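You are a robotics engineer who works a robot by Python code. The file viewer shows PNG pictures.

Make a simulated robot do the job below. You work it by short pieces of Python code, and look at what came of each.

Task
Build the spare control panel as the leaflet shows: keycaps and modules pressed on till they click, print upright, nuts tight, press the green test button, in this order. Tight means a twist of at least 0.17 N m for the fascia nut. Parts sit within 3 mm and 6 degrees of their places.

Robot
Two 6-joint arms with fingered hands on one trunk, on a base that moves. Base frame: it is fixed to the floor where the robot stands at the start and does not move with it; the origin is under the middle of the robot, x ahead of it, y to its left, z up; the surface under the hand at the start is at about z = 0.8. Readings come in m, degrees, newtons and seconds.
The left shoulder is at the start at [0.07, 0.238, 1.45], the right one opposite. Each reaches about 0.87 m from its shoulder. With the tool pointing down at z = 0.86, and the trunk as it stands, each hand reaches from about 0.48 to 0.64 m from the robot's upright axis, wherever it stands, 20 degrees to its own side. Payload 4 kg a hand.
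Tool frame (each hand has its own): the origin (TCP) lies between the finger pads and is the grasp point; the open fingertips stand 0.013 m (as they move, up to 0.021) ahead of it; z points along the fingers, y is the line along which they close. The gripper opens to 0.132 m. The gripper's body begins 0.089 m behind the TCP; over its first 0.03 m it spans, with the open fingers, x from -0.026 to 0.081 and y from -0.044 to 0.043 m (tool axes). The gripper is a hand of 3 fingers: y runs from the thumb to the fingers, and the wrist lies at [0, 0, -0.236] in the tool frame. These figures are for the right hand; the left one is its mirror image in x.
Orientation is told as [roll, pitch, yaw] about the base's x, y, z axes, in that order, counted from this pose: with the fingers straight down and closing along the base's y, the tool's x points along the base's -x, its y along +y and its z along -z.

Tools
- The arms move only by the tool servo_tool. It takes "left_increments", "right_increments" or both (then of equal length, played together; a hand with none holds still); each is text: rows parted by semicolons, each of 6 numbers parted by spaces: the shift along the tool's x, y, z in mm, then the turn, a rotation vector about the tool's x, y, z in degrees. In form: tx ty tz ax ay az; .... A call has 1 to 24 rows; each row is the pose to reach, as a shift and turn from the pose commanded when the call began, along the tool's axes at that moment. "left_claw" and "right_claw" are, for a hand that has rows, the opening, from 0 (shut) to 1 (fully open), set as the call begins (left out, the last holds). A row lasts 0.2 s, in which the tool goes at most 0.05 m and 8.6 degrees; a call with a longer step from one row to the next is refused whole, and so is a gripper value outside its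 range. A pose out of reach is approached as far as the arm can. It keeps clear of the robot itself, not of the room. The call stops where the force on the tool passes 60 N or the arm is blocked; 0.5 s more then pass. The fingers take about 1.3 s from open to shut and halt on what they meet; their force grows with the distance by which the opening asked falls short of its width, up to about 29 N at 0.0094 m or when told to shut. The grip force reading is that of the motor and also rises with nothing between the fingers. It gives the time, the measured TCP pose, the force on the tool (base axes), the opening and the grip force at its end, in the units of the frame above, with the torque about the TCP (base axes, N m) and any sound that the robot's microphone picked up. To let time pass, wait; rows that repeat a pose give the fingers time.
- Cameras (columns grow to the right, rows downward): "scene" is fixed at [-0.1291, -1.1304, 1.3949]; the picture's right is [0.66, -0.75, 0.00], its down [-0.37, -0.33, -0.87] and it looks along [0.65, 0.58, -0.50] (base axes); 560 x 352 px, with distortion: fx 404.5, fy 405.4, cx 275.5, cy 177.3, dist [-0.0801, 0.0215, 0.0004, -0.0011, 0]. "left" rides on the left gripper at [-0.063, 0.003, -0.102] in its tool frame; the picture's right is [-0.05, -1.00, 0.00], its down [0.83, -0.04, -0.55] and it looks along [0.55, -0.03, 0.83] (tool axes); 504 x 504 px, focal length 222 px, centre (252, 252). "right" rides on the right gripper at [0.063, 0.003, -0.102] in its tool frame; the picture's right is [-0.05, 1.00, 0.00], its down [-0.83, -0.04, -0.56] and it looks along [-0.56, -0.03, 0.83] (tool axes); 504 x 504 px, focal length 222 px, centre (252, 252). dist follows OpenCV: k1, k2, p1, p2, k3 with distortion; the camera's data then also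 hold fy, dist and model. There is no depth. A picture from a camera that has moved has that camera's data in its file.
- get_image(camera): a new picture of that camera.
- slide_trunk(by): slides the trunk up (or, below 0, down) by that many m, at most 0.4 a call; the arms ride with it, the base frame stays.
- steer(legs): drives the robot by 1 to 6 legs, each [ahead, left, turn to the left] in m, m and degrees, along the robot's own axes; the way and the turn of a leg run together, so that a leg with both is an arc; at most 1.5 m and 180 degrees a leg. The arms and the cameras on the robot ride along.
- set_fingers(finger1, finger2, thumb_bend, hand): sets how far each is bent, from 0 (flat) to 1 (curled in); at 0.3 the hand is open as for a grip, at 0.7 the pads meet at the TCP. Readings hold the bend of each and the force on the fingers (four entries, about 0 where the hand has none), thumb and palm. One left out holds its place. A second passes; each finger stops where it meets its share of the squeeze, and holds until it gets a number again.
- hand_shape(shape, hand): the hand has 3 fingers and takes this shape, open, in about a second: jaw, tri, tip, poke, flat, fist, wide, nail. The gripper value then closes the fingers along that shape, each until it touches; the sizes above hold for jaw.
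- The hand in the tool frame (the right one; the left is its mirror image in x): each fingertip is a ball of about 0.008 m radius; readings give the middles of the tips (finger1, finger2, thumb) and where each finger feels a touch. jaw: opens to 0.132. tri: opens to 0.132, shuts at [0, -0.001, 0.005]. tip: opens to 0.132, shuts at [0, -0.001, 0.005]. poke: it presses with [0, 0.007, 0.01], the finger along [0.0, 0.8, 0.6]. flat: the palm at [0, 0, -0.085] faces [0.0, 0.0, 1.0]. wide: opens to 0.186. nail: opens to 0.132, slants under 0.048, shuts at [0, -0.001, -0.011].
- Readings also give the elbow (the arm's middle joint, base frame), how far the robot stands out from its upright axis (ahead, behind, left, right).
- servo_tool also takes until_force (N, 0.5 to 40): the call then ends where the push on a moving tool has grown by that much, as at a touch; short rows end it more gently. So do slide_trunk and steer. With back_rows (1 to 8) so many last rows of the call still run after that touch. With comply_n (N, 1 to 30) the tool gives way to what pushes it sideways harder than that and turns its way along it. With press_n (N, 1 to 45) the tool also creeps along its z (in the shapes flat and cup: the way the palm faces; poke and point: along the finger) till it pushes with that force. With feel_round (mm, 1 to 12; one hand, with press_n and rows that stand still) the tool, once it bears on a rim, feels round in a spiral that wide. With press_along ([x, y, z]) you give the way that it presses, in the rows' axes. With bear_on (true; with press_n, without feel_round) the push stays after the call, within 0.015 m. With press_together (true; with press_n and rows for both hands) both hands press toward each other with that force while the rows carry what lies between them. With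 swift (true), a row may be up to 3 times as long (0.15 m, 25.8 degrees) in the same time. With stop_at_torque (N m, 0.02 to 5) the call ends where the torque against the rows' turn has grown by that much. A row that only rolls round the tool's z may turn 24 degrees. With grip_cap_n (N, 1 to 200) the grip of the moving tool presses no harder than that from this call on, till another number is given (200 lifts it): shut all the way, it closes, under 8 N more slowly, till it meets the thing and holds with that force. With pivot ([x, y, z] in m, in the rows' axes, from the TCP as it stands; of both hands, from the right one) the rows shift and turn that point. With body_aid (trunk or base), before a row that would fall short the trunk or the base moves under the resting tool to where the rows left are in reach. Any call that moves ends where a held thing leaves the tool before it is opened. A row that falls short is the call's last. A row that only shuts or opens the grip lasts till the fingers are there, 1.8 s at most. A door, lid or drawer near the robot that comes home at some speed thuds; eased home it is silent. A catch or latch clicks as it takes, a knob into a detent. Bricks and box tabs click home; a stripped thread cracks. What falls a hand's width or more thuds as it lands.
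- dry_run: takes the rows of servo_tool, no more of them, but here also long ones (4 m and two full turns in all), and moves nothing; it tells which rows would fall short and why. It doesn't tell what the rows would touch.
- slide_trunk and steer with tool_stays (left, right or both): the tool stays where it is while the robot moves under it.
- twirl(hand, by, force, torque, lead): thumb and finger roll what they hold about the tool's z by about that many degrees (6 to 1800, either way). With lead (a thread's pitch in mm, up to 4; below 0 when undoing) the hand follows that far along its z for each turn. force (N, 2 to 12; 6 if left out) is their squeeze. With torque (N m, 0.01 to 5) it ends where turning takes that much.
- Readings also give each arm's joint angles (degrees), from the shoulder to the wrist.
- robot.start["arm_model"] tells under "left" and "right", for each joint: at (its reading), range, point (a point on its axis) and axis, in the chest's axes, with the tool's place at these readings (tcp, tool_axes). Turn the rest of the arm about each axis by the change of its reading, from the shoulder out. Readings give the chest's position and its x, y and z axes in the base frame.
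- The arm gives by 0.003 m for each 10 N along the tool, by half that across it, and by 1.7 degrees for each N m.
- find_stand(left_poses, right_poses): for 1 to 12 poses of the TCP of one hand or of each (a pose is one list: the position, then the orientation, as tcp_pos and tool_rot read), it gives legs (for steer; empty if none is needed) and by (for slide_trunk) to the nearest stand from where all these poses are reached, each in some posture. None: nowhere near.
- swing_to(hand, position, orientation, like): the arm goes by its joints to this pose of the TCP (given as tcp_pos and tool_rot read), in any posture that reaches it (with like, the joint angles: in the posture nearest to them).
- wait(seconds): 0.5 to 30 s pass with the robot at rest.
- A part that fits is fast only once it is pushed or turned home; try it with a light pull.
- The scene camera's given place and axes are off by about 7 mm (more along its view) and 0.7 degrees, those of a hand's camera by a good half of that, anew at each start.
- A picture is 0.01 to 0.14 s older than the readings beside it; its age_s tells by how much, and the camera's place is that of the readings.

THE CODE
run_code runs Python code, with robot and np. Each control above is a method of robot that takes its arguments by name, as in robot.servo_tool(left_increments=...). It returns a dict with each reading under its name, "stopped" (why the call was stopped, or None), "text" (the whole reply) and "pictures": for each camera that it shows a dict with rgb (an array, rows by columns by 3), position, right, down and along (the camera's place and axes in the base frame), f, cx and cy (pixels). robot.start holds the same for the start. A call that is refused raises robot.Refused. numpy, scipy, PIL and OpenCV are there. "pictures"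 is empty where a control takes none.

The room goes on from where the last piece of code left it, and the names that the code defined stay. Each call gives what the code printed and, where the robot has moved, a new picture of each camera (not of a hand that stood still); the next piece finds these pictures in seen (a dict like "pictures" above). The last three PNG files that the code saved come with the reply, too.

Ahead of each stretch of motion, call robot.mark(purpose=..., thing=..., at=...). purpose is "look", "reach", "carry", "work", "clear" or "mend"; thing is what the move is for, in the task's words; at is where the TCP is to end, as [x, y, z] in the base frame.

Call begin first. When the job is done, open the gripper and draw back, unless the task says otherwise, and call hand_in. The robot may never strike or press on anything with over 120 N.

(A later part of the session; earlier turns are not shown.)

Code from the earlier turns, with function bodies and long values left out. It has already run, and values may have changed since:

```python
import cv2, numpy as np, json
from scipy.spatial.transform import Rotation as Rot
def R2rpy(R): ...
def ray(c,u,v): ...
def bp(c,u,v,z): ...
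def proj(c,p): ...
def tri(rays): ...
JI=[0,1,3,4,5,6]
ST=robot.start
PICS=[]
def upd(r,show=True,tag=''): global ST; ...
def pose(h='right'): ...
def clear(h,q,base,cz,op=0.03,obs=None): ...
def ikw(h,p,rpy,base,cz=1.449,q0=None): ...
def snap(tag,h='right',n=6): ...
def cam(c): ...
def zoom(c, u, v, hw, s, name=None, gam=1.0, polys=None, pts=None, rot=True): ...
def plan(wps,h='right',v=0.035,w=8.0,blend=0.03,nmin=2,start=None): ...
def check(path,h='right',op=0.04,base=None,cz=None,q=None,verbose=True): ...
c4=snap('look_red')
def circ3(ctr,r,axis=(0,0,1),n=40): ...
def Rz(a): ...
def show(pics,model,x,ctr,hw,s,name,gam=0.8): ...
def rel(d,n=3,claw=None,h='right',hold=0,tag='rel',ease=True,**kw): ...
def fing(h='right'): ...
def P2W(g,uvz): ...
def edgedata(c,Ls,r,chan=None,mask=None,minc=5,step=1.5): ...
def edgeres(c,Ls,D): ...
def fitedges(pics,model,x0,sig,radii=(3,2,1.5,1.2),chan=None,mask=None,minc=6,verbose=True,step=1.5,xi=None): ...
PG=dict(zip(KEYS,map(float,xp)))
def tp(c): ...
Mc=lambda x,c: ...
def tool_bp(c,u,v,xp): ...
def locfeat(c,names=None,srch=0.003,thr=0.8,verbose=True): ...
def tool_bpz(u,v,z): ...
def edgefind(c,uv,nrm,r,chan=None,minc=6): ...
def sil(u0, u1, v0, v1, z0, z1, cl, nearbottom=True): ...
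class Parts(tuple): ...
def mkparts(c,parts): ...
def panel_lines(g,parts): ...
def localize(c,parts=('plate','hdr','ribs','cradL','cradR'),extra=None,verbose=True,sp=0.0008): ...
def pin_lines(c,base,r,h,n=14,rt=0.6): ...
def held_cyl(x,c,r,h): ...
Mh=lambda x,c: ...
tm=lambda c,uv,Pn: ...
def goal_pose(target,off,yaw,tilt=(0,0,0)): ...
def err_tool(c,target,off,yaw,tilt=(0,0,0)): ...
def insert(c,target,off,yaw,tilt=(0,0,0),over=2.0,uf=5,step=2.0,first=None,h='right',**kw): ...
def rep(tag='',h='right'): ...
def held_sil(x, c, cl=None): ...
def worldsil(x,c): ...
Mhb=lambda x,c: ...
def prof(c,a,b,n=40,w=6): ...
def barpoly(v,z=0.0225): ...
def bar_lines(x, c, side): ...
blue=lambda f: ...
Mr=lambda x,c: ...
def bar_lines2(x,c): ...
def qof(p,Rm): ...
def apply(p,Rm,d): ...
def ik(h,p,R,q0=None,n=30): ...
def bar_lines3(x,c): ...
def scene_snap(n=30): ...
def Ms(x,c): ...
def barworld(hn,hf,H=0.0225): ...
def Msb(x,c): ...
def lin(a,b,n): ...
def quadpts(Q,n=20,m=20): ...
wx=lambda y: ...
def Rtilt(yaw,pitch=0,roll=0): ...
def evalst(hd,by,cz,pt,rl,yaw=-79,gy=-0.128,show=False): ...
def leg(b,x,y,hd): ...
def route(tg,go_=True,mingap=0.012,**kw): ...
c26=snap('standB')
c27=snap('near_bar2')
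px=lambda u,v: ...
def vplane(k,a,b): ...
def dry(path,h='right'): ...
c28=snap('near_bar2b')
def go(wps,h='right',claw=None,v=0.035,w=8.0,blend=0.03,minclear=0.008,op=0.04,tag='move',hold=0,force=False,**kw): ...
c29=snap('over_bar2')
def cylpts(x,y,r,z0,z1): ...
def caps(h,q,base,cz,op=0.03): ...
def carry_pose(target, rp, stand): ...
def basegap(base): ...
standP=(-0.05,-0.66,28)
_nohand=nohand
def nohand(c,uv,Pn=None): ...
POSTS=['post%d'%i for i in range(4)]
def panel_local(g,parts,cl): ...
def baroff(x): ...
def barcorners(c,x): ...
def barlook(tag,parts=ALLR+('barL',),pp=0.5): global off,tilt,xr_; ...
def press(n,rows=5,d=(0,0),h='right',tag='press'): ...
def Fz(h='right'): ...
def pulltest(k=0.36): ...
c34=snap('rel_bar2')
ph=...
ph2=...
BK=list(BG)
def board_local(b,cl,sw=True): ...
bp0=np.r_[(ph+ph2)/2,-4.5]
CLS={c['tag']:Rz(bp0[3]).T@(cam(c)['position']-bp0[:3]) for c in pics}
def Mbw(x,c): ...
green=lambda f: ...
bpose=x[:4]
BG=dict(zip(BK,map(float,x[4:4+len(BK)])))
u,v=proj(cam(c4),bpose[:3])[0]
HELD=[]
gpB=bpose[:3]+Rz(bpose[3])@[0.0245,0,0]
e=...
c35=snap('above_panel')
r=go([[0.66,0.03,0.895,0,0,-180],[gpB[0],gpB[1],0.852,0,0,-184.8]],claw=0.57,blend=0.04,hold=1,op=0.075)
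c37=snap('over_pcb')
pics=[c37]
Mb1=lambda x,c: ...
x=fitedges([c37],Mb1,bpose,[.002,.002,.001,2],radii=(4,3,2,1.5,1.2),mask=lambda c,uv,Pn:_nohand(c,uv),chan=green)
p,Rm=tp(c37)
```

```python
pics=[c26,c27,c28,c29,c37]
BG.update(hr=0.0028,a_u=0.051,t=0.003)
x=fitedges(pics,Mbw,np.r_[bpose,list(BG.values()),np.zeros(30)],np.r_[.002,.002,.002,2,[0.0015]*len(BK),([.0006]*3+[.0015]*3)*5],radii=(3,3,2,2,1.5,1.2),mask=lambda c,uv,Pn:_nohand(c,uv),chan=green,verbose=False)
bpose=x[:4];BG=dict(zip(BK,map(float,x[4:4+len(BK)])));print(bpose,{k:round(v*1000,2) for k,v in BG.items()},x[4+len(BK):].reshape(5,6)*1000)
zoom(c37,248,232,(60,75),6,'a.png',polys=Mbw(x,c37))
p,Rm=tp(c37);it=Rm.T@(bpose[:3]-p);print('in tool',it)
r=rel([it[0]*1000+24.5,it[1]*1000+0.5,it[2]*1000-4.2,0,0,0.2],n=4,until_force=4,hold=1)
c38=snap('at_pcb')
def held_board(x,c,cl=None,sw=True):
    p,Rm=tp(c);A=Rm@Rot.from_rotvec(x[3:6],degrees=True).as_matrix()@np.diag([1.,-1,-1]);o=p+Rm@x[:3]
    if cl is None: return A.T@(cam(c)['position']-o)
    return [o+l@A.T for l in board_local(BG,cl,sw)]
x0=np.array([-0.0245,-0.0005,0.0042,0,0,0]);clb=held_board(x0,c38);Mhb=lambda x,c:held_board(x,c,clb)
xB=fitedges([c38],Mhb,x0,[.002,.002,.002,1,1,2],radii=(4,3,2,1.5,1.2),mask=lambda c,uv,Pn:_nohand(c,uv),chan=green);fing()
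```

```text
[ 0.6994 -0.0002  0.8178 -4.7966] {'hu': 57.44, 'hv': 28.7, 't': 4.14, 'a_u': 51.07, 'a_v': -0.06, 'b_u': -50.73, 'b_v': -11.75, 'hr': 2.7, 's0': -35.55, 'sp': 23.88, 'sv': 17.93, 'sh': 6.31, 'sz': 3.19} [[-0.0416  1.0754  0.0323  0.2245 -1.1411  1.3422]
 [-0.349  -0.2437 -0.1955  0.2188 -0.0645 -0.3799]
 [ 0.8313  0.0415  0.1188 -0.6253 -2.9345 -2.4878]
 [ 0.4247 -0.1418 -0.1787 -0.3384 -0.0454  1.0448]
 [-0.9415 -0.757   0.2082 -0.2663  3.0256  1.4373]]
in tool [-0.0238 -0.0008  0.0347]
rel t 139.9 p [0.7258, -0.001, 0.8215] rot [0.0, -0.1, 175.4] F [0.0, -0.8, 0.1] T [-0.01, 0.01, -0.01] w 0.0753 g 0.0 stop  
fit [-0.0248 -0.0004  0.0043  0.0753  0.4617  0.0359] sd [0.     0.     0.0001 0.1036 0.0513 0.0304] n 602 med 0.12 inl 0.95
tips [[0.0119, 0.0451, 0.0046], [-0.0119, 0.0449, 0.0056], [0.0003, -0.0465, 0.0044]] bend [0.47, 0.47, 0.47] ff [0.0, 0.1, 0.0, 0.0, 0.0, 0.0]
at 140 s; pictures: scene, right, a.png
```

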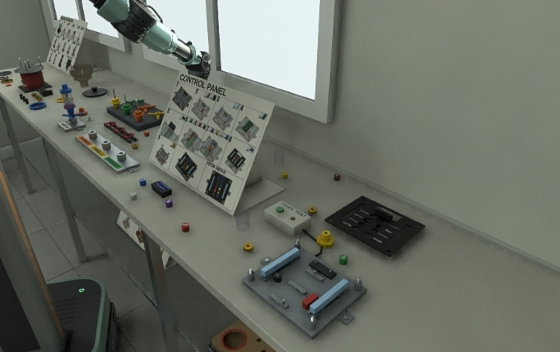

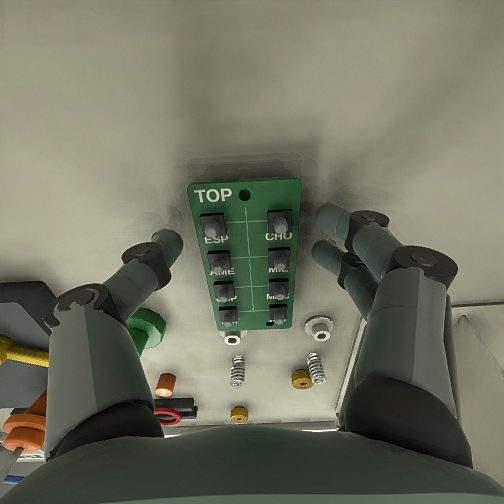

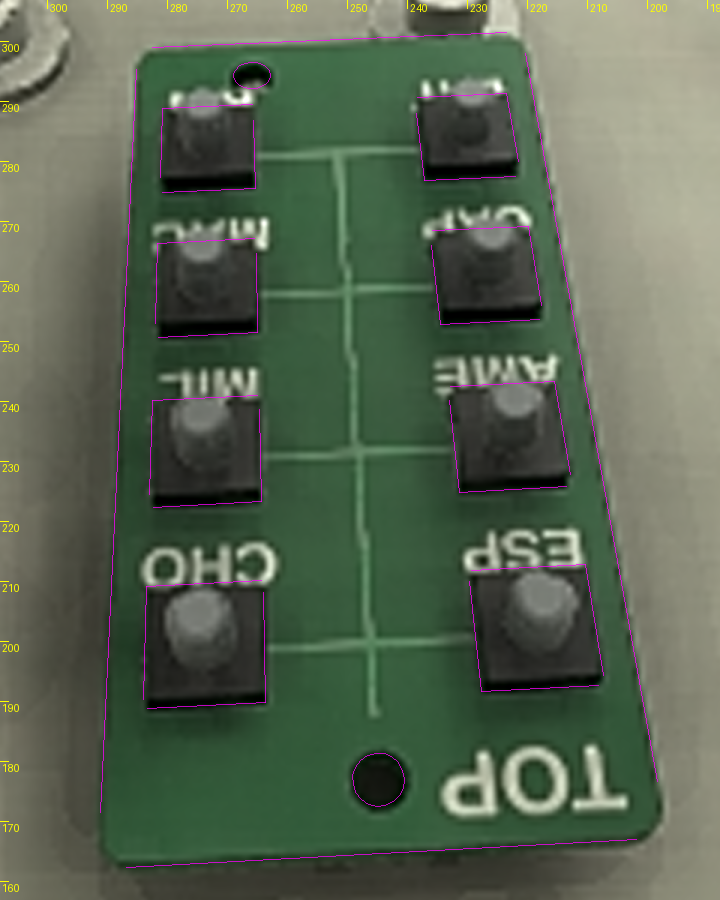

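```python
import inspect
robot.mark(purpose='reach',thing='circuit board',at=[0.726,-0.001,0.8215])
r=rel([0,0,0],n=1,claw=0.385,hold=1,tag='close');fing()
c40=snap('c40')
mB=lambda c,uv,Pn=None:_nohand(c,uv)
xB2=fitedges([c40],Mhb,xB,[.002,.002,.002,1,1,2],radii=(4,3,2,1.5,1.2),mask=mB,chan=green)
print(xB,xB2)
zoom(c40,252,200,(200,160),2.5,name='a.png',polys=Mhb(xB2,c40))
```

```text
close t 141.4 p [0.7243, -0.0021, 0.8261] rot [-0.3, 0.1, 175.2] F [-0.6, -0.7, 8.7] T [0.17, -0.01, 0.01] w 0.046 g 3.5 stop  {'right_mean force': [-0.03, -0.1, 2.36], 'right_touch': [[0.0121, 0.0254, 0.0046], [-0.0115, 0.0252, 0.005], [0.0011, -0.03, 0.0078]]}
tips [[0.0121, 0.0309, 0.0051], [-0.012, 0.0311, 0.0049], [-0.0002, -0.0298, 0.0036]] bend [0.56, 0.56, 0.56] ff [3.3, 2.9, 0.1, 0.0, 11.1, 0.0]
fit [-0.0242 -0.001   0.0055 -5.1058  0.462   1.711 ] sd [0.0001 0.0001 0.0001 0.1565 0.0884 0.0821] n 310 med 0.19 inl 0.81
[-0.0248 -0.0004  0.0043  0.0753  0.4617  0.0359] [-0.0242 -0.001   0.0055 -5.1058  0.462   1.711 ]
at 141 s; pictures: scene, right, a.png
```

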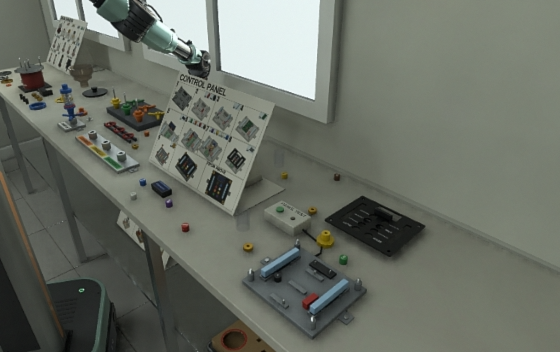

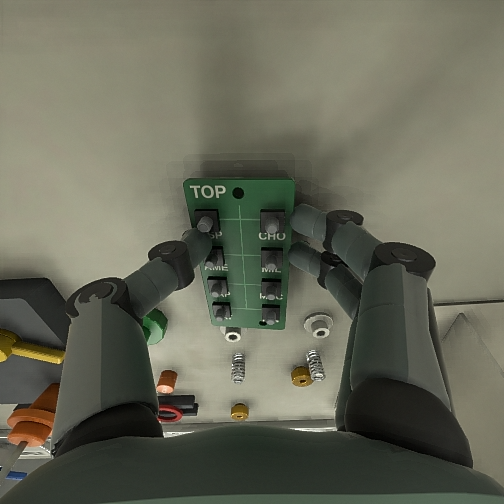

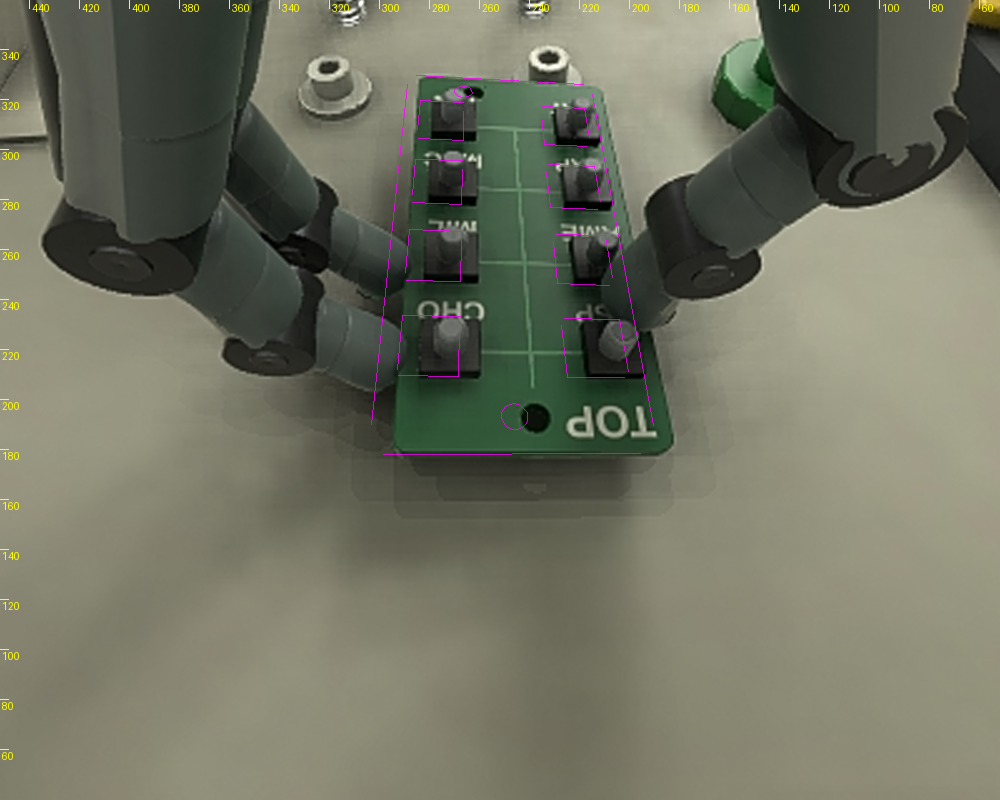

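```python
best=[]
for y0 in (-0.004,-0.0055):
  for r0 in (0,-4):
    x=fitedges([c40],Mhb,[-0.0245,y0,0.0075,r0,0,1.5],[.003,.003,.003,3,2,2],radii=(4,3,2,1.5,1.2),mask=mB,chan=green)
xB2=x
zoom(c40,245,245,(90,100),5,name='a.png',polys=Mhb(xB2,c40));zoom(c40,245,245,(90,100),5,name='b.png')
p,Rm=tp(c40);A=Rm@Rot.from_rotvec(xB2[3:6],degrees=True).as_matrix();print('centre',p+Rm@xB2[:3],'normal',-A[:,2])
c39=[c for c in PICS if c['tag']!='c40'][-1];p,Rm=tp(c39);print(c39['tag'],'before',p+Rm@xB[:3],c39['tips'])
print(ST['text'] if 'text' in ST else ST.keys())
```

```text
fit [-0.0242 -0.0048  0.006  -6.2269  0.279   1.1173] sd [0.0001 0.     0.0001 0.1092 0.0645 0.0365] n 513 med 0.19 inl 0.94
fit [-0.0242 -0.0048  0.006  -6.2325  0.2805  1.1133] sd [0.0001 0.     0.0001 0.109  0.0645 0.0365] n 513 med 0.2 inl 0.94
fit [-0.0242 -0.0048  0.006  -6.2203  0.2799  1.1126] sd [0.0001 0.     0.0001 0.1089 0.0645 0.0364] n 513 med 0.2 inl 0.94
fit [-0.0242 -0.0048  0.006  -6.2278  0.2842  1.1098] sd [0.0001 0.     0.0001 0.109  0.0645 0.0365] n 513 med 0.19 inl 0.94
centre [0.7006 0.0047 0.82  ] normal [0.003  0.1034 0.9946]
at_pcb before [0.7011 0.0014 0.8172] [[ 0.0119  0.0451  0.0046]
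 [-0.0119  0.0449  0.0056]
 [ 0.0003 -0.0465  0.0044]]
t: 141.4
left_tcp_pos: [0.1038, 0.6222, 0.9856]
left_tool_rot: [-0.1, 0.1, 56.6]
left_ft_force: [0.4, -0.6, 0.1]
left_mean force: [0.11, 0.17, 0.38]
left_wrist_torque: [-0.05, 0.01, -0.02]
left_grip_width: 0.1323
left_finger_force: 0.1
left_shape: jaw
left_bend: [0.3, 0.3, 0.3]
left_finger forces: [0.0, 0.0, 0.0, 0.0, 0.1, 0.0]
left_fingertips: [[-0.0125, 0.0735, 0.0054], [0.0121, 0.0747, 0.0052], [0.0003, -0.0758, 0.004]]
left_joint angles: [12.0, -5.3, 0.0, 97.8, -5.5, -109.8, 89.2]
left_elbow: [-0.0642, 0.3621, 1.1432]
right_tcp_pos: [0.7243, -0.0021, 0.8261]
right_tool_rot: [-0.3, 0.1, 175.2]
right_ft_force: [-0.6, -0.7, 8.7]
right_mean force: [-0.03, -0.1, 2.36]
right_wrist_torque: [0.17, -0.01, 0.01]
right_grip_width: 0.046
right_finger_force: 3.5
right_shape: tip
right_bend: [0.56, 0.56, 0.56]
right_finger forces: [3.3, 2.9, 0.1, 0.0, 11.1, 0.0]
right_fingertips: [[0.0121, 0.0309, 0.0051], [-0.012, 0.0311, 0.0049], [-0.0002, -0.0298, 0.0036]]
right_touch: [[0.0121, 0.0254, 0.0046], [-0.0115, 0.0252, 0.005], [0.0011, -0.03, 0.0078]]
right_joint angles: [-1.4, 47.4, 0.0, 45.2, 58.1, -60.2, 114.6]
right_elbow: [0.4649, -0.0723, 1.2319]
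right joints allow a turn about the tool's z of: [50.0, -280.0]
trunk travel left (down, up): [-0.896, 0.044]
robot x, y, heading: [0.0183, 0.1137, 56.3]
stands out: [0.561, 0.262, 0.297, 0.737]
chest position: [0.0185, 0.1113, 1.4497]
chest axes: [[0.5503, 0.835, -0.001], [-0.835, 0.5503, 0.0002], [0.0008, 0.0007, 1.0]]
at 141 s; pictures: a.png, b.png
```

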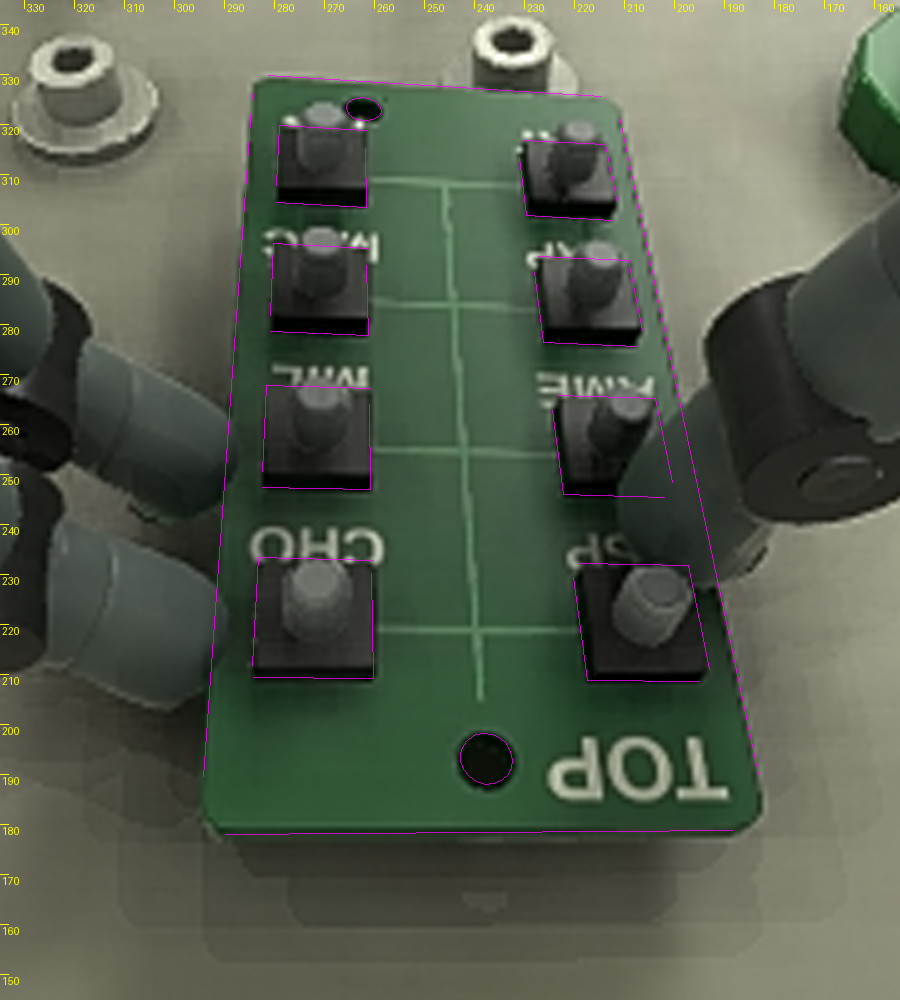

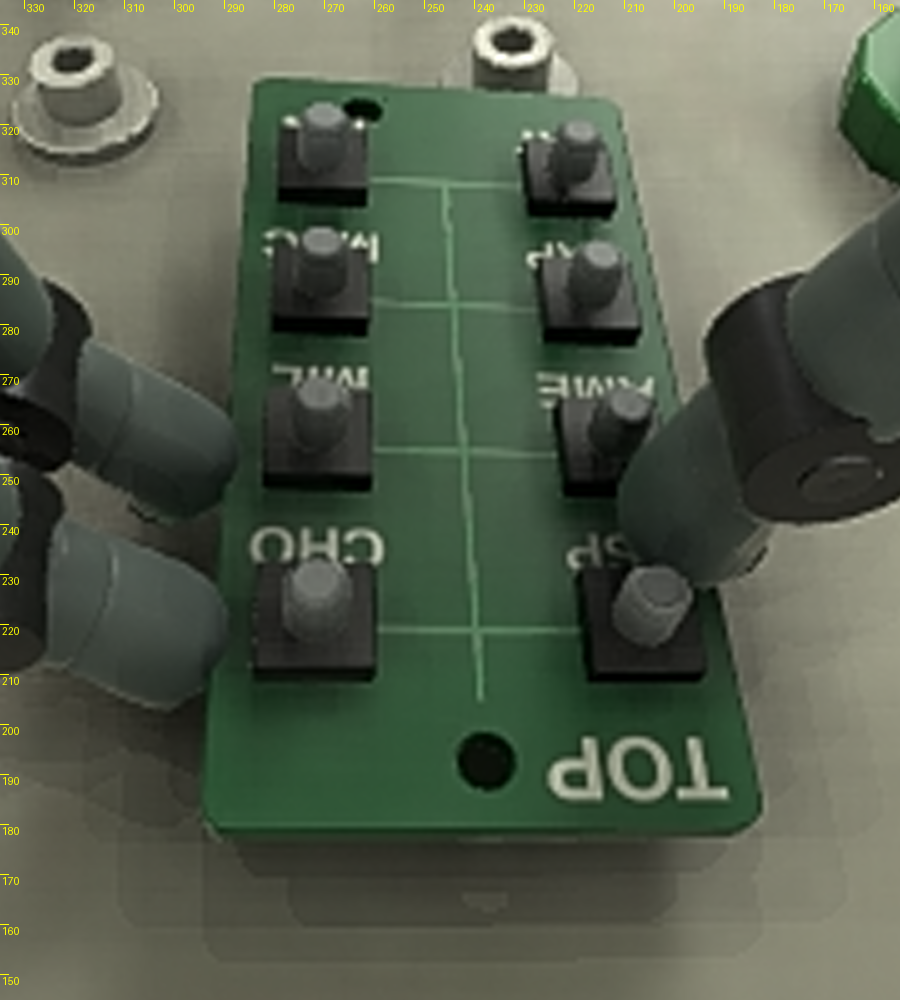

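```python
robot.mark(purpose='mend',thing='circuit board',at=[0.7255,0.002,0.8195])
r=rel([0,0,-3.5],n=1,claw=0.57,hold=2,tag='open');fing()
c41=snap('c41')
for y0 in (-0.003,-0.006):
    x=fitedges([c41],Mhb,[-0.0245,y0,0.0075,0,0,1.0],[.003,.003,.003,3,2,2],radii=(5,4,3,2,1.5,1.2),mask=mB,chan=green)
xB3=x
p,Rm=tp(c41);A=Rm@Rot.from_rotvec(xB3[3:6],degrees=True).as_matrix();print('centre',p+Rm@xB3[:3],'normal',-A[:,2])
zoom(c41,245,245,(110,100),4.5,name='a.png',polys=Mhb(xB3,c41))
print([c['tag'] for c in PICS[-12:]])
```

```text
open t 142.5 p [0.7241, -0.0028, 0.8249] rot [0.0, 0.0, 175.2] F [-0.2, 0.0, 0.3] T [0.01, 0.03, 0.0] w 0.0745 g 0.0 stop  {'right_mean force': [0.02, -0.12, 1.12]}
tips [[0.0118, 0.0437, 0.0055], [-0.0115, 0.0447, 0.0055], [0.0003, -0.0505, 0.0035]] bend [0.48, 0.48, 0.47] ff [0.2, 0.0, 0.1, 0.0, 0.1, 0.0]
fit [-0.0236 -0.0028  0.0086 -0.7092 -0.4558 -0.8944] sd [0.0001 0.     0.0001 0.2798 0.1165 0.0622] n 229 med 0.17 inl 0.82
fit [-0.0207 -0.003   0.0015 -0.6279  4.2753 -0.8959] sd [0.0001 0.     0.0002 0.2315 0.124  0.0657] n 222 med 0.17 inl 0.73
centre [0.7037 0.0019 0.8234] normal [-0.0735  0.0166  0.9972]
['tb', 'tb', 'tb', 'tb', 'tb', 'rel_bar2', 'above_panel', 'standC', 'over_pcb', 'at_pcb', 'c40', 'c41']
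at 143 s; pictures: scene, right, a.png
```

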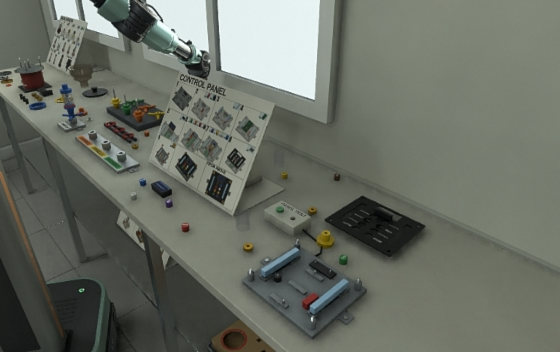

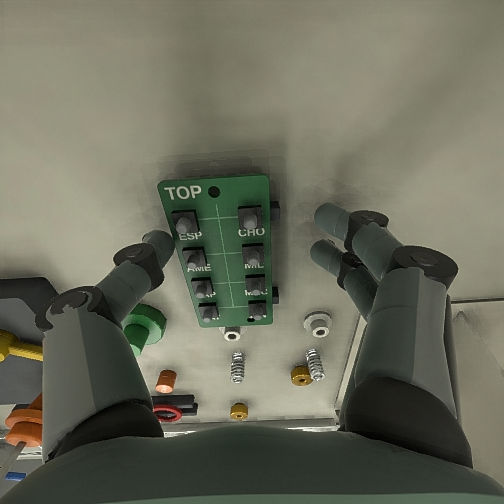

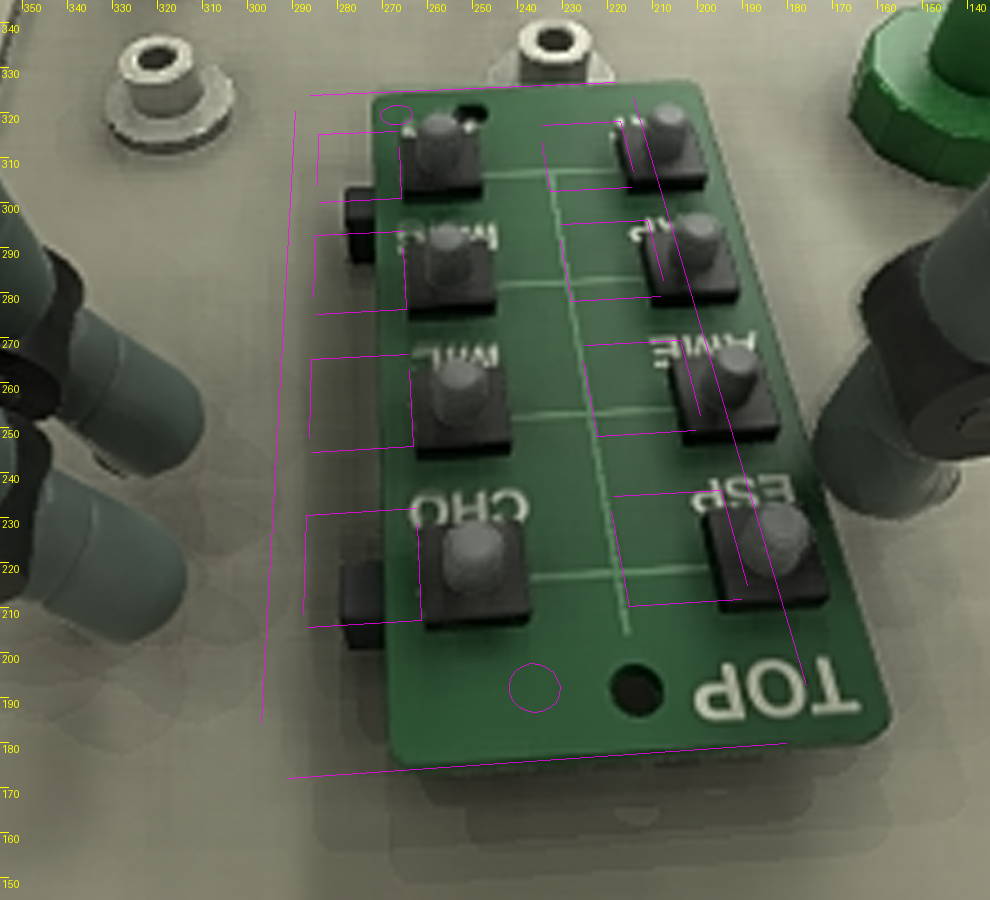

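```python
for y0 in (-0.014,-0.016):
    x=fitedges([c41],Mhb,[-0.0236,y0,0.0078,0,0,-1.0],[.003,.003,.003,3,2,2],radii=(5,4,3,2,1.5,1.2),mask=mB,chan=green)
xB3=x
p,Rm=tp(c41);A=Rm@Rot.from_rotvec(xB3[3:6],degrees=True).as_matrix();print('centre',p+Rm@xB3[:3],'normal',-A[:,2])
zoom(c41,245,245,(110,100),4.5,name='a.png',polys=Mhb(xB3,c41))
zt=xB3[2]+0.004
for uv in [(279,220),(279,205),(278.5,303),(278,291),(270,220),(271,303)]:
    print(uv,(tool_bpz(c41,*uv,zt)*1000).round(1))
zoom(c41,275,255,(30,60),8,name='b.png',gam=0.6)
cc=[c for c in PICS if c['tag']=='standC'][0];show(cc) if False else None
```

```text
fit [-0.023  -0.0156  0.0071 -0.9959  0.5013 -0.7723] sd [0.     0.     0.0001 0.1042 0.0567 0.0328] n 593 med 0.17 inl 0.92
fit [-0.023  -0.0156  0.0071 -0.9963  0.5013 -0.7696] sd [0.     0.     0.0001 0.1044 0.0568 0.0328] n 593 med 0.17 inl 0.92
centre [0.7025 0.0146 0.8178] normal [-0.0074  0.018   0.9998]
Traceback (most recent call last):
  File "code96", line 8, in <module>
    print(uv,(tool_bpz(c41,*uv,zt)*1000).round(1))
              ~~~~~~~~^^^^^^^^^^^^
TypeError: tool_bpz() takes 3 positional arguments but 4 were given
at 143 s; pictures: a.png
```

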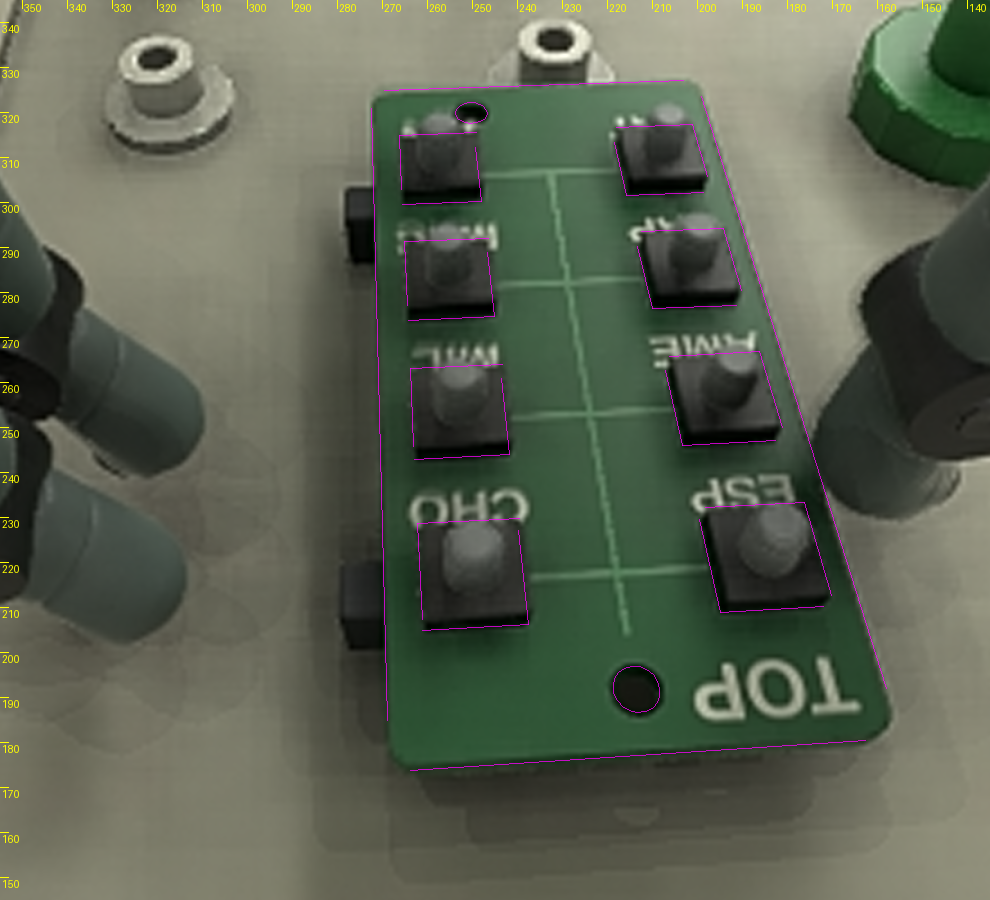

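```python
p,Rm=tp(c41)
zt=(p+Rm@xB3[:3])[2]-0.004
for uv in [(279.5,219.5),(279.5,206),(278.5,303),(278.5,294),(270,220),(272,303)]:
    w=bp(cam(c41),*uv,zt);print(uv,w.round(4),((w-p)@Rm*1000).round(1))
zoom(c41,275,255,(30,60),8,name='b.png',gam=0.6)
for t,nm in (('standC','a.png'),('over_pcb','c.png')):
    cc=[c for c in PICS if c['tag']==t][0];uv=proj(cam(cc),np.array([0.7011,0.0014,0.812]))[0];print(uv)
    zoom(cc,uv[0],uv[1],(60,60) if t=='standC' else (80,80),7 if t=='standC' else 5,name=nm,gam=0.7)
```

```text
(279.5, 219.5) [ 0.7307 -0.0221  0.8138] [ 8.2 18.7 11.1]
(279.5, 206) [ 0.739  -0.0227  0.8138] [16.5 18.6 11.1]
(278.5, 303) [ 0.6622 -0.0166  0.8138] [-60.5  18.9  11.1]
(278.5, 294) [ 0.6715 -0.0173  0.8138] [-51.2  18.8  11.1]
(270, 220) [ 0.7312 -0.0166  0.8138] [ 8.2 13.2 11.1]
(272, 303) [ 0.6629 -0.0118  0.8138] [-60.2  14.1  11.1]
[ 771.8899 -293.577 ]
[246.9014 240.5192]
at 143 s; pictures: b.png, a.png, c.png
```

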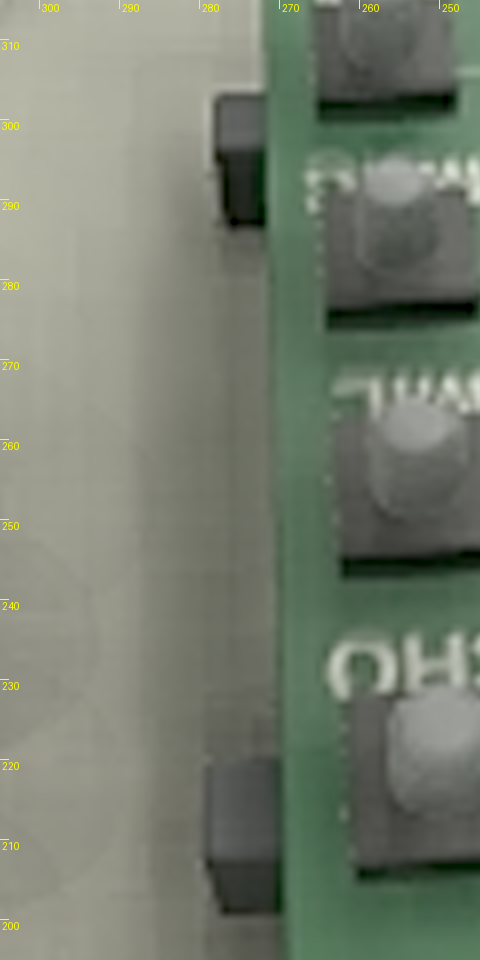

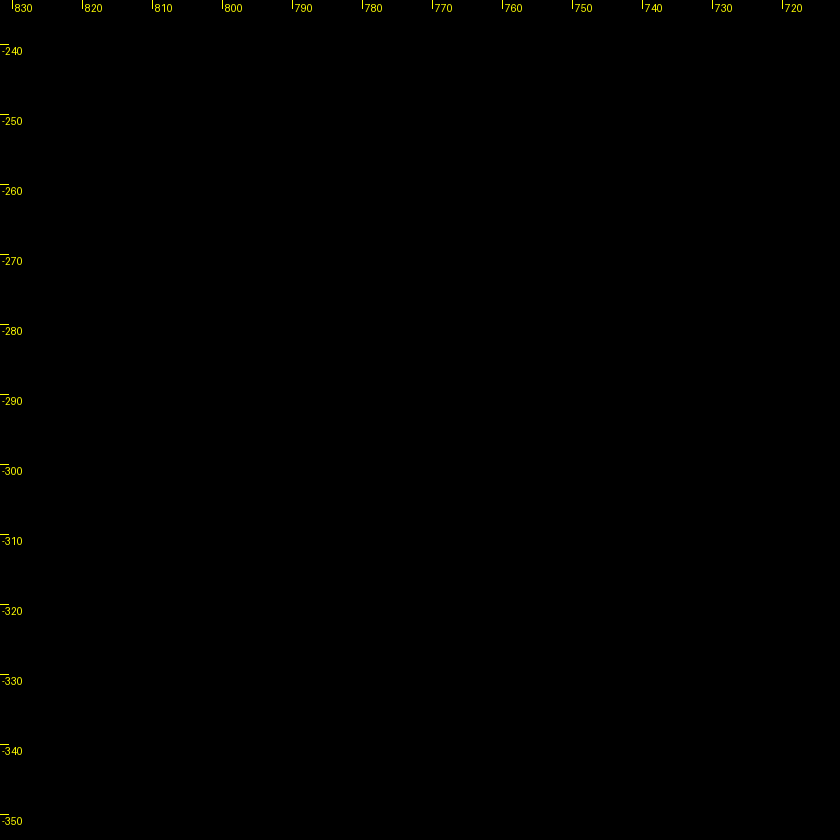

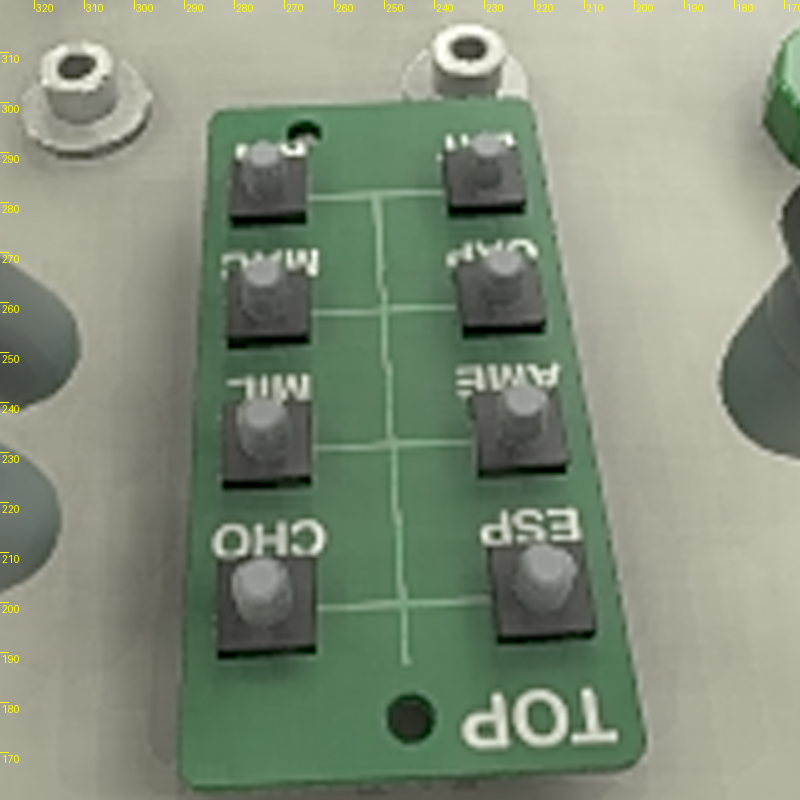

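```python
k=cam(c41);im=c41['rgbf'].mean(2)
for u in (274,275,276): print(u,[int(z) for z in im[282:308,u]])
for u in (273,275,277): print(u,[int(z) for z in im[196:224,u]])
def hgt(ub,vb,ut,vt,zt=0.8008):
    b=bp(k,ub,vb,zt);zs=np.linspace(0.805,0.82,151);d=[abs((bp(k,ut,vt,z)-b)@Rm[:,0]) for z in zs];return b.round(4),zs[np.argmin(d)]
print(hgt(275,287.0,275,296.3),hgt(275,200.7,275,207.5))
# table height in this picture's frame, board top
print('board top',(p+Rm@xB3[:3]))
```

```text
274 [55, 49, 44, 46, 37, 3, 7, 8, 8, 9, 9, 9, 11, 12, 19, 43, 53, 49, 49, 49, 45, 42, 123, 110, 107, 107]
275 [54, 51, 45, 46, 34, 2, 7, 9, 8, 9, 9, 10, 12, 11, 19, 45, 55, 50, 51, 51, 47, 43, 124, 112, 109, 107]
276 [53, 53, 48, 48, 29, 0, 3, 5, 6, 6, 6, 8, 11, 11, 20, 46, 53, 50, 50, 51, 46, 44, 124, 113, 110, 108]
273 [41, 40, 37, 40, 42, 15, 13, 15, 16, 16, 18, 17, 30, 35, 37, 35, 36, 34, 34, 33, 33, 34, 33, 34, 31, 43, 40, 38]
275 [43, 42, 40, 40, 43, 11, 16, 16, 17, 18, 19, 19, 34, 39, 42, 40, 41, 38, 38, 38, 38, 39, 38, 39, 43, 47, 48, 46]
277 [53, 50, 46, 49, 48, 11, 12, 14, 16, 18, 19, 19, 37, 46, 48, 45, 48, 45, 44, 45, 44, 45, 44, 46, 48, 48, 49, 47]
(array([ 0.6665, -0.0155,  0.8008]), np.float64(0.8109000000000001)) (array([ 0.7373, -0.0213,  0.8008]), np.float64(0.8114))
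board top [0.7025 0.0146 0.8178]
at 143 s; pictures: none, as the robot has not moved
```

```python
robot.mark(purpose='mend',thing='circuit board',at=[0.7245,0.0,0.8188])
rows=[(-5,-3,0),(-14,-5,3),(-21,-4,6),(-22,0,6),(-22,4,6),(-22,8,6),(-22,10,6),(-18,7,6),(-10,1,6),(-3,-2.5,6),(0,-3,6),(0,-3,6),(0,-3,6)]
r=robot.servo_tool(right_increments=';'.join('%g %g %g 0 0 0'%x for x in rows));upd(r,False);rep('nudge','right');fing()
c42=snap('c42');res=[]
for y0 in (-0.004,-0.001,0.002,0.005):
  for a0 in (-3,0,3):
    x=fitedges([c42],Mhb,[-0.023,y0,0.0012,0,0,a0],[.003,.003,.002,2,2,3],radii=(5,4,3,2,1.5,1.2),mask=mB,chan=green,verbose=False)
    Ls=Mhb(x,c42);D=edgedata(c42,Ls,1.0,green,mB,6,1.5);res.append((len(edgeres(c42,Ls,D)),x))
n_,xB=max(res,key=lambda t:t[0]);print(n_,xB)
zoom(c42,245,245,(110,100),4.5,name='a.png',polys=Mhb(xB,c42))
```

```text
nudge t 145.3 p [0.7232, 0.0012, 0.8187] rot [0.1, 0.0, 175.2] F [0.5, 0.2, 0.0] T [0.01, -0.03, 0.0] w 0.0756 g 0.0 stop  {'right_mean force': [-0.07, 0.03, -0.01]}
tips [[0.0125, 0.0453, 0.0051], [-0.0113, 0.0444, 0.0048], [-0.0007, -0.0468, 0.0043]] bend [0.47, 0.48, 0.46] ff [0.0, 0.0, 0.0, 0.0, 0.1, 0.1]
598 [-0.0248  0.0029  0.0012  0.0293  0.4891  0.7498]
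at 145 s; pictures: scene, right, a.png
```

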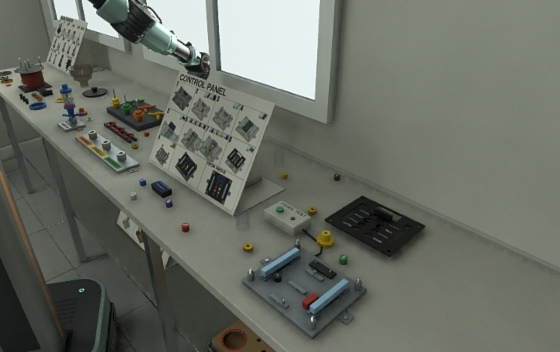

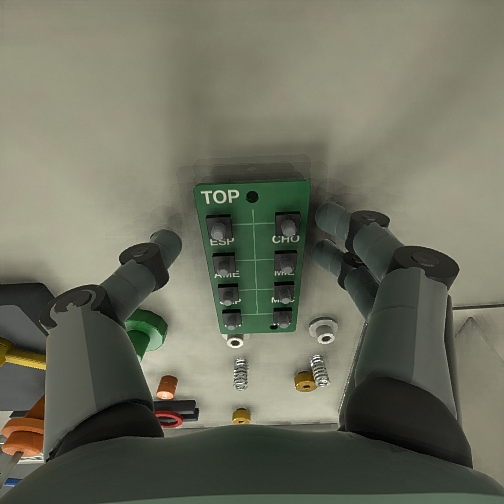

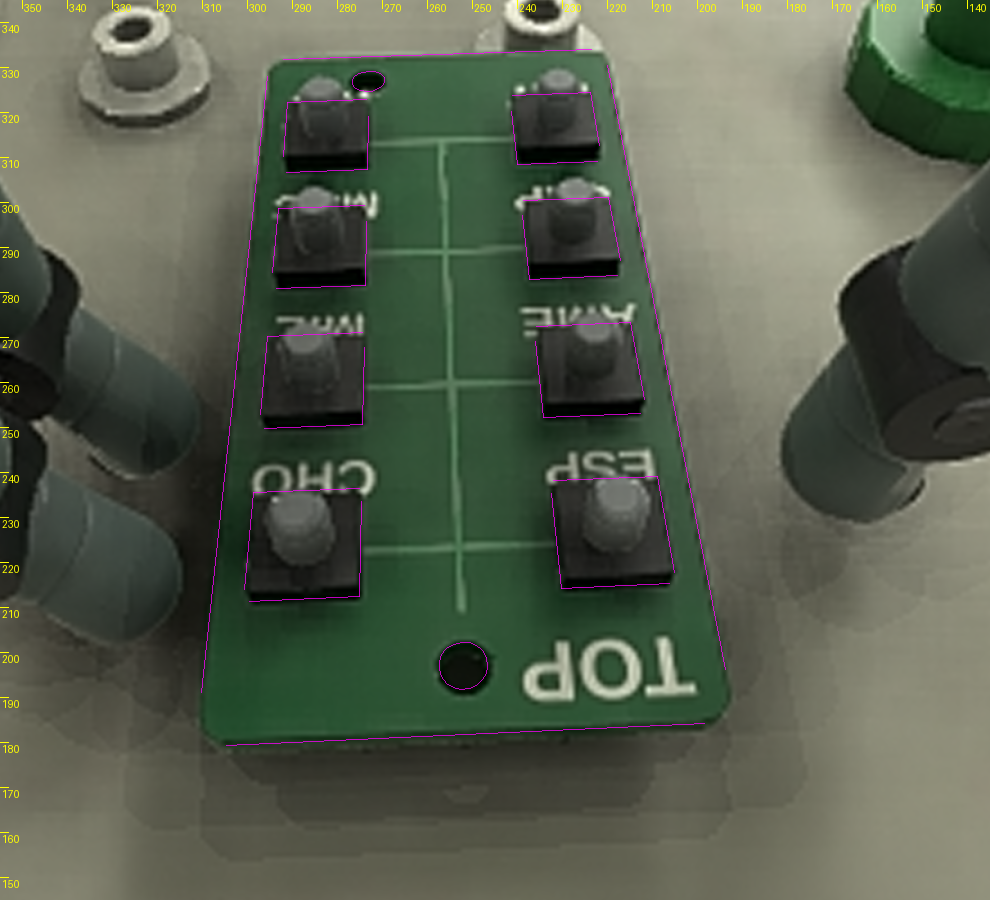

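```python
robot.mark(purpose='reach',thing='circuit board',at=[0.7232,-0.002,0.8187])
r=rel([0,3.6,0,0,0,0.7],n=1,claw=0.385,hold=3,tag='close',grip_cap_n=7.5);fing()
c43=snap('c43')
def fitB(c,x0,dy=(0,),da=(0,),dr=(0,)):
    res=[]
    for y0 in dy:
      for a0 in da:
        for r0 in dr:
            x=fitedges([c],Mhb,np.array(x0)+[0,y0,0,r0,0,a0],[.003,.003,.002,3,2,3],radii=(5,4,3,2,1.5,1.2),mask=mB,chan=green,verbose=False)
            Ls=Mhb(x,c);D=edgedata(c,Ls,1.0,green,mB,6,1.5);res.append((len(edgeres(c,Ls,D)),x))
    n_,x=max(res,key=lambda t:t[0]);print('board',n_,(x[:3]*1000).round(2),x[3:].round(2));return x
xB=fitB(c43,[-0.0248,-0.0006,0.0012,0,0.5,0],dy=(-0.002,0,0.002))
zoom(c43,245,250,(110,100),4.5,name='a.png',polys=Mhb(xB,c43))
```

```text
close t 146.4 p [0.7242, -0.0034, 0.8194] rot [0.1, -0.2, 174.2] F [-0.2, -0.2, 0.5] T [0.01, -0.02, -0.01] w 0.0543 g 7.9 stop  {'right_mean force': [0.13, -0.09, 0.2], 'right_touch': [[0.0131, 0.0291, 0.0051], [-0.0111, 0.0287, 0.0053], [0.0006, -0.0292, 0.0041]]}
tips [[0.0123, 0.0351, 0.0054], [-0.0125, 0.0349, 0.0048], [0.0003, -0.0352, 0.0044]] bend [0.54, 0.54, 0.54] ff [3.1, 3.7, 0.1, 0.0, 6.7, 0.1]
board 537 [-24.86  -0.61   1.63] [ 0.04  0.52 -0.06]
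at 146 s; pictures: scene, right, a.png
```

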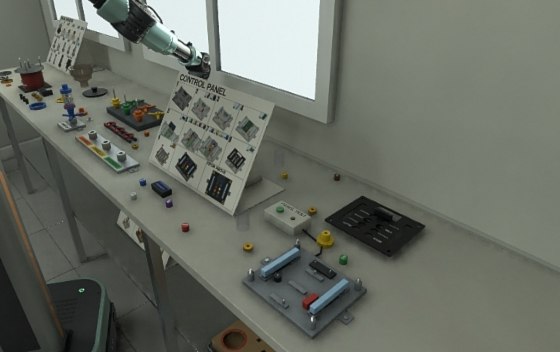

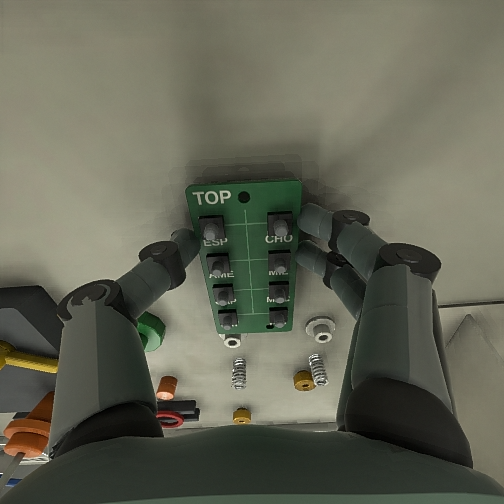

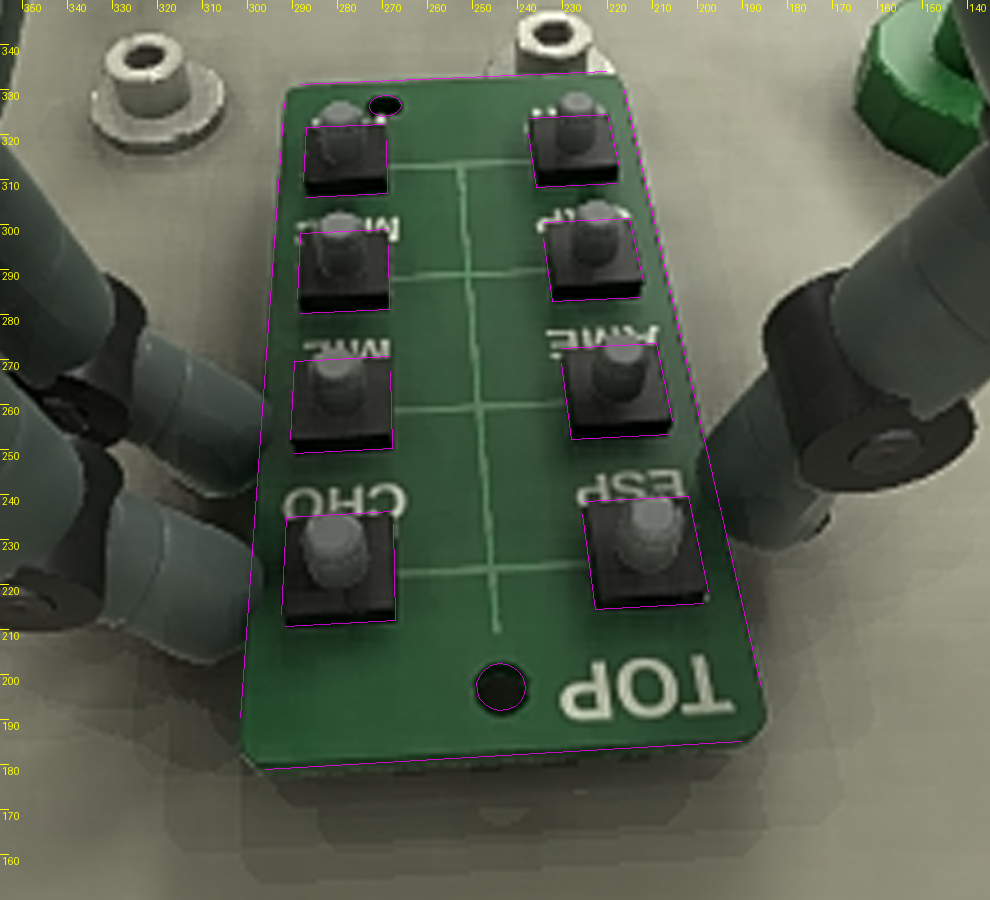

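```python
HELD[:]=[(np.array([0.028,y,0.003]),np.array([-0.078,y,0.003]),0.008) for y in (-0.022,0,0.022)]
tgt=P2W(PG,[0.0074,0,0])[0];print(tgt)
robot.mark(purpose='carry',thing='circuit board',at=[float(tgt[0]),float(tgt[1]),0.8245])
r=rel([0,0,-30],n=4,tag='lift');fing()
c44=snap('c44');xB=fitB(c44,xB)
zoom(c44,245,250,(110,100),4.5,name='a.png',polys=Mhb(xB,c44))
cp=carry_pose([tgt[0],tgt[1],0.905],[0,0,-184.3],standP);print(np.round(cp,3))
path=plan([[0.715,0.012,0.885,0,0,-185.5],[0.645,0.07,0.90,0,0,-175],cp],v=0.035);check(path,op=0.057);print(dry(path,'right'))
```

```text
[ 0.3527 -0.7808  0.8129]
lift t 147.5 p [0.7234, -0.0032, 0.8483] rot [0.1, -0.1, 174.2] F [0.3, -0.5, -0.5] T [0.01, -0.03, 0.0] w 0.054 g 7.3 stop  {'right_touch': [[0.012, 0.0273, 0.0047], [-0.0118, 0.0279, 0.0049], [0.0003, -0.0307, 0.0044]]}
tips [[0.0123, 0.0351, 0.0054], [-0.0125, 0.0349, 0.0048], [0.0003, -0.0352, 0.0044]] bend [0.54, 0.54, 0.54] ff [3.2, 3.6, 0.0, 0.0, 6.8, 0.0]
board 530 [-24.49  -0.76   2.22] [-0.01  2.28  0.01]
[   0.43     0.198    0.905    0.       0.    -156.   ]
rows 12 ik err 0.0 [] joint margin 22 clear (0.023, 'cam', 0) q end [-21.  16. 115.  15. -93. 129.]
True
at 148 s; pictures: scene, right, a.png
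```

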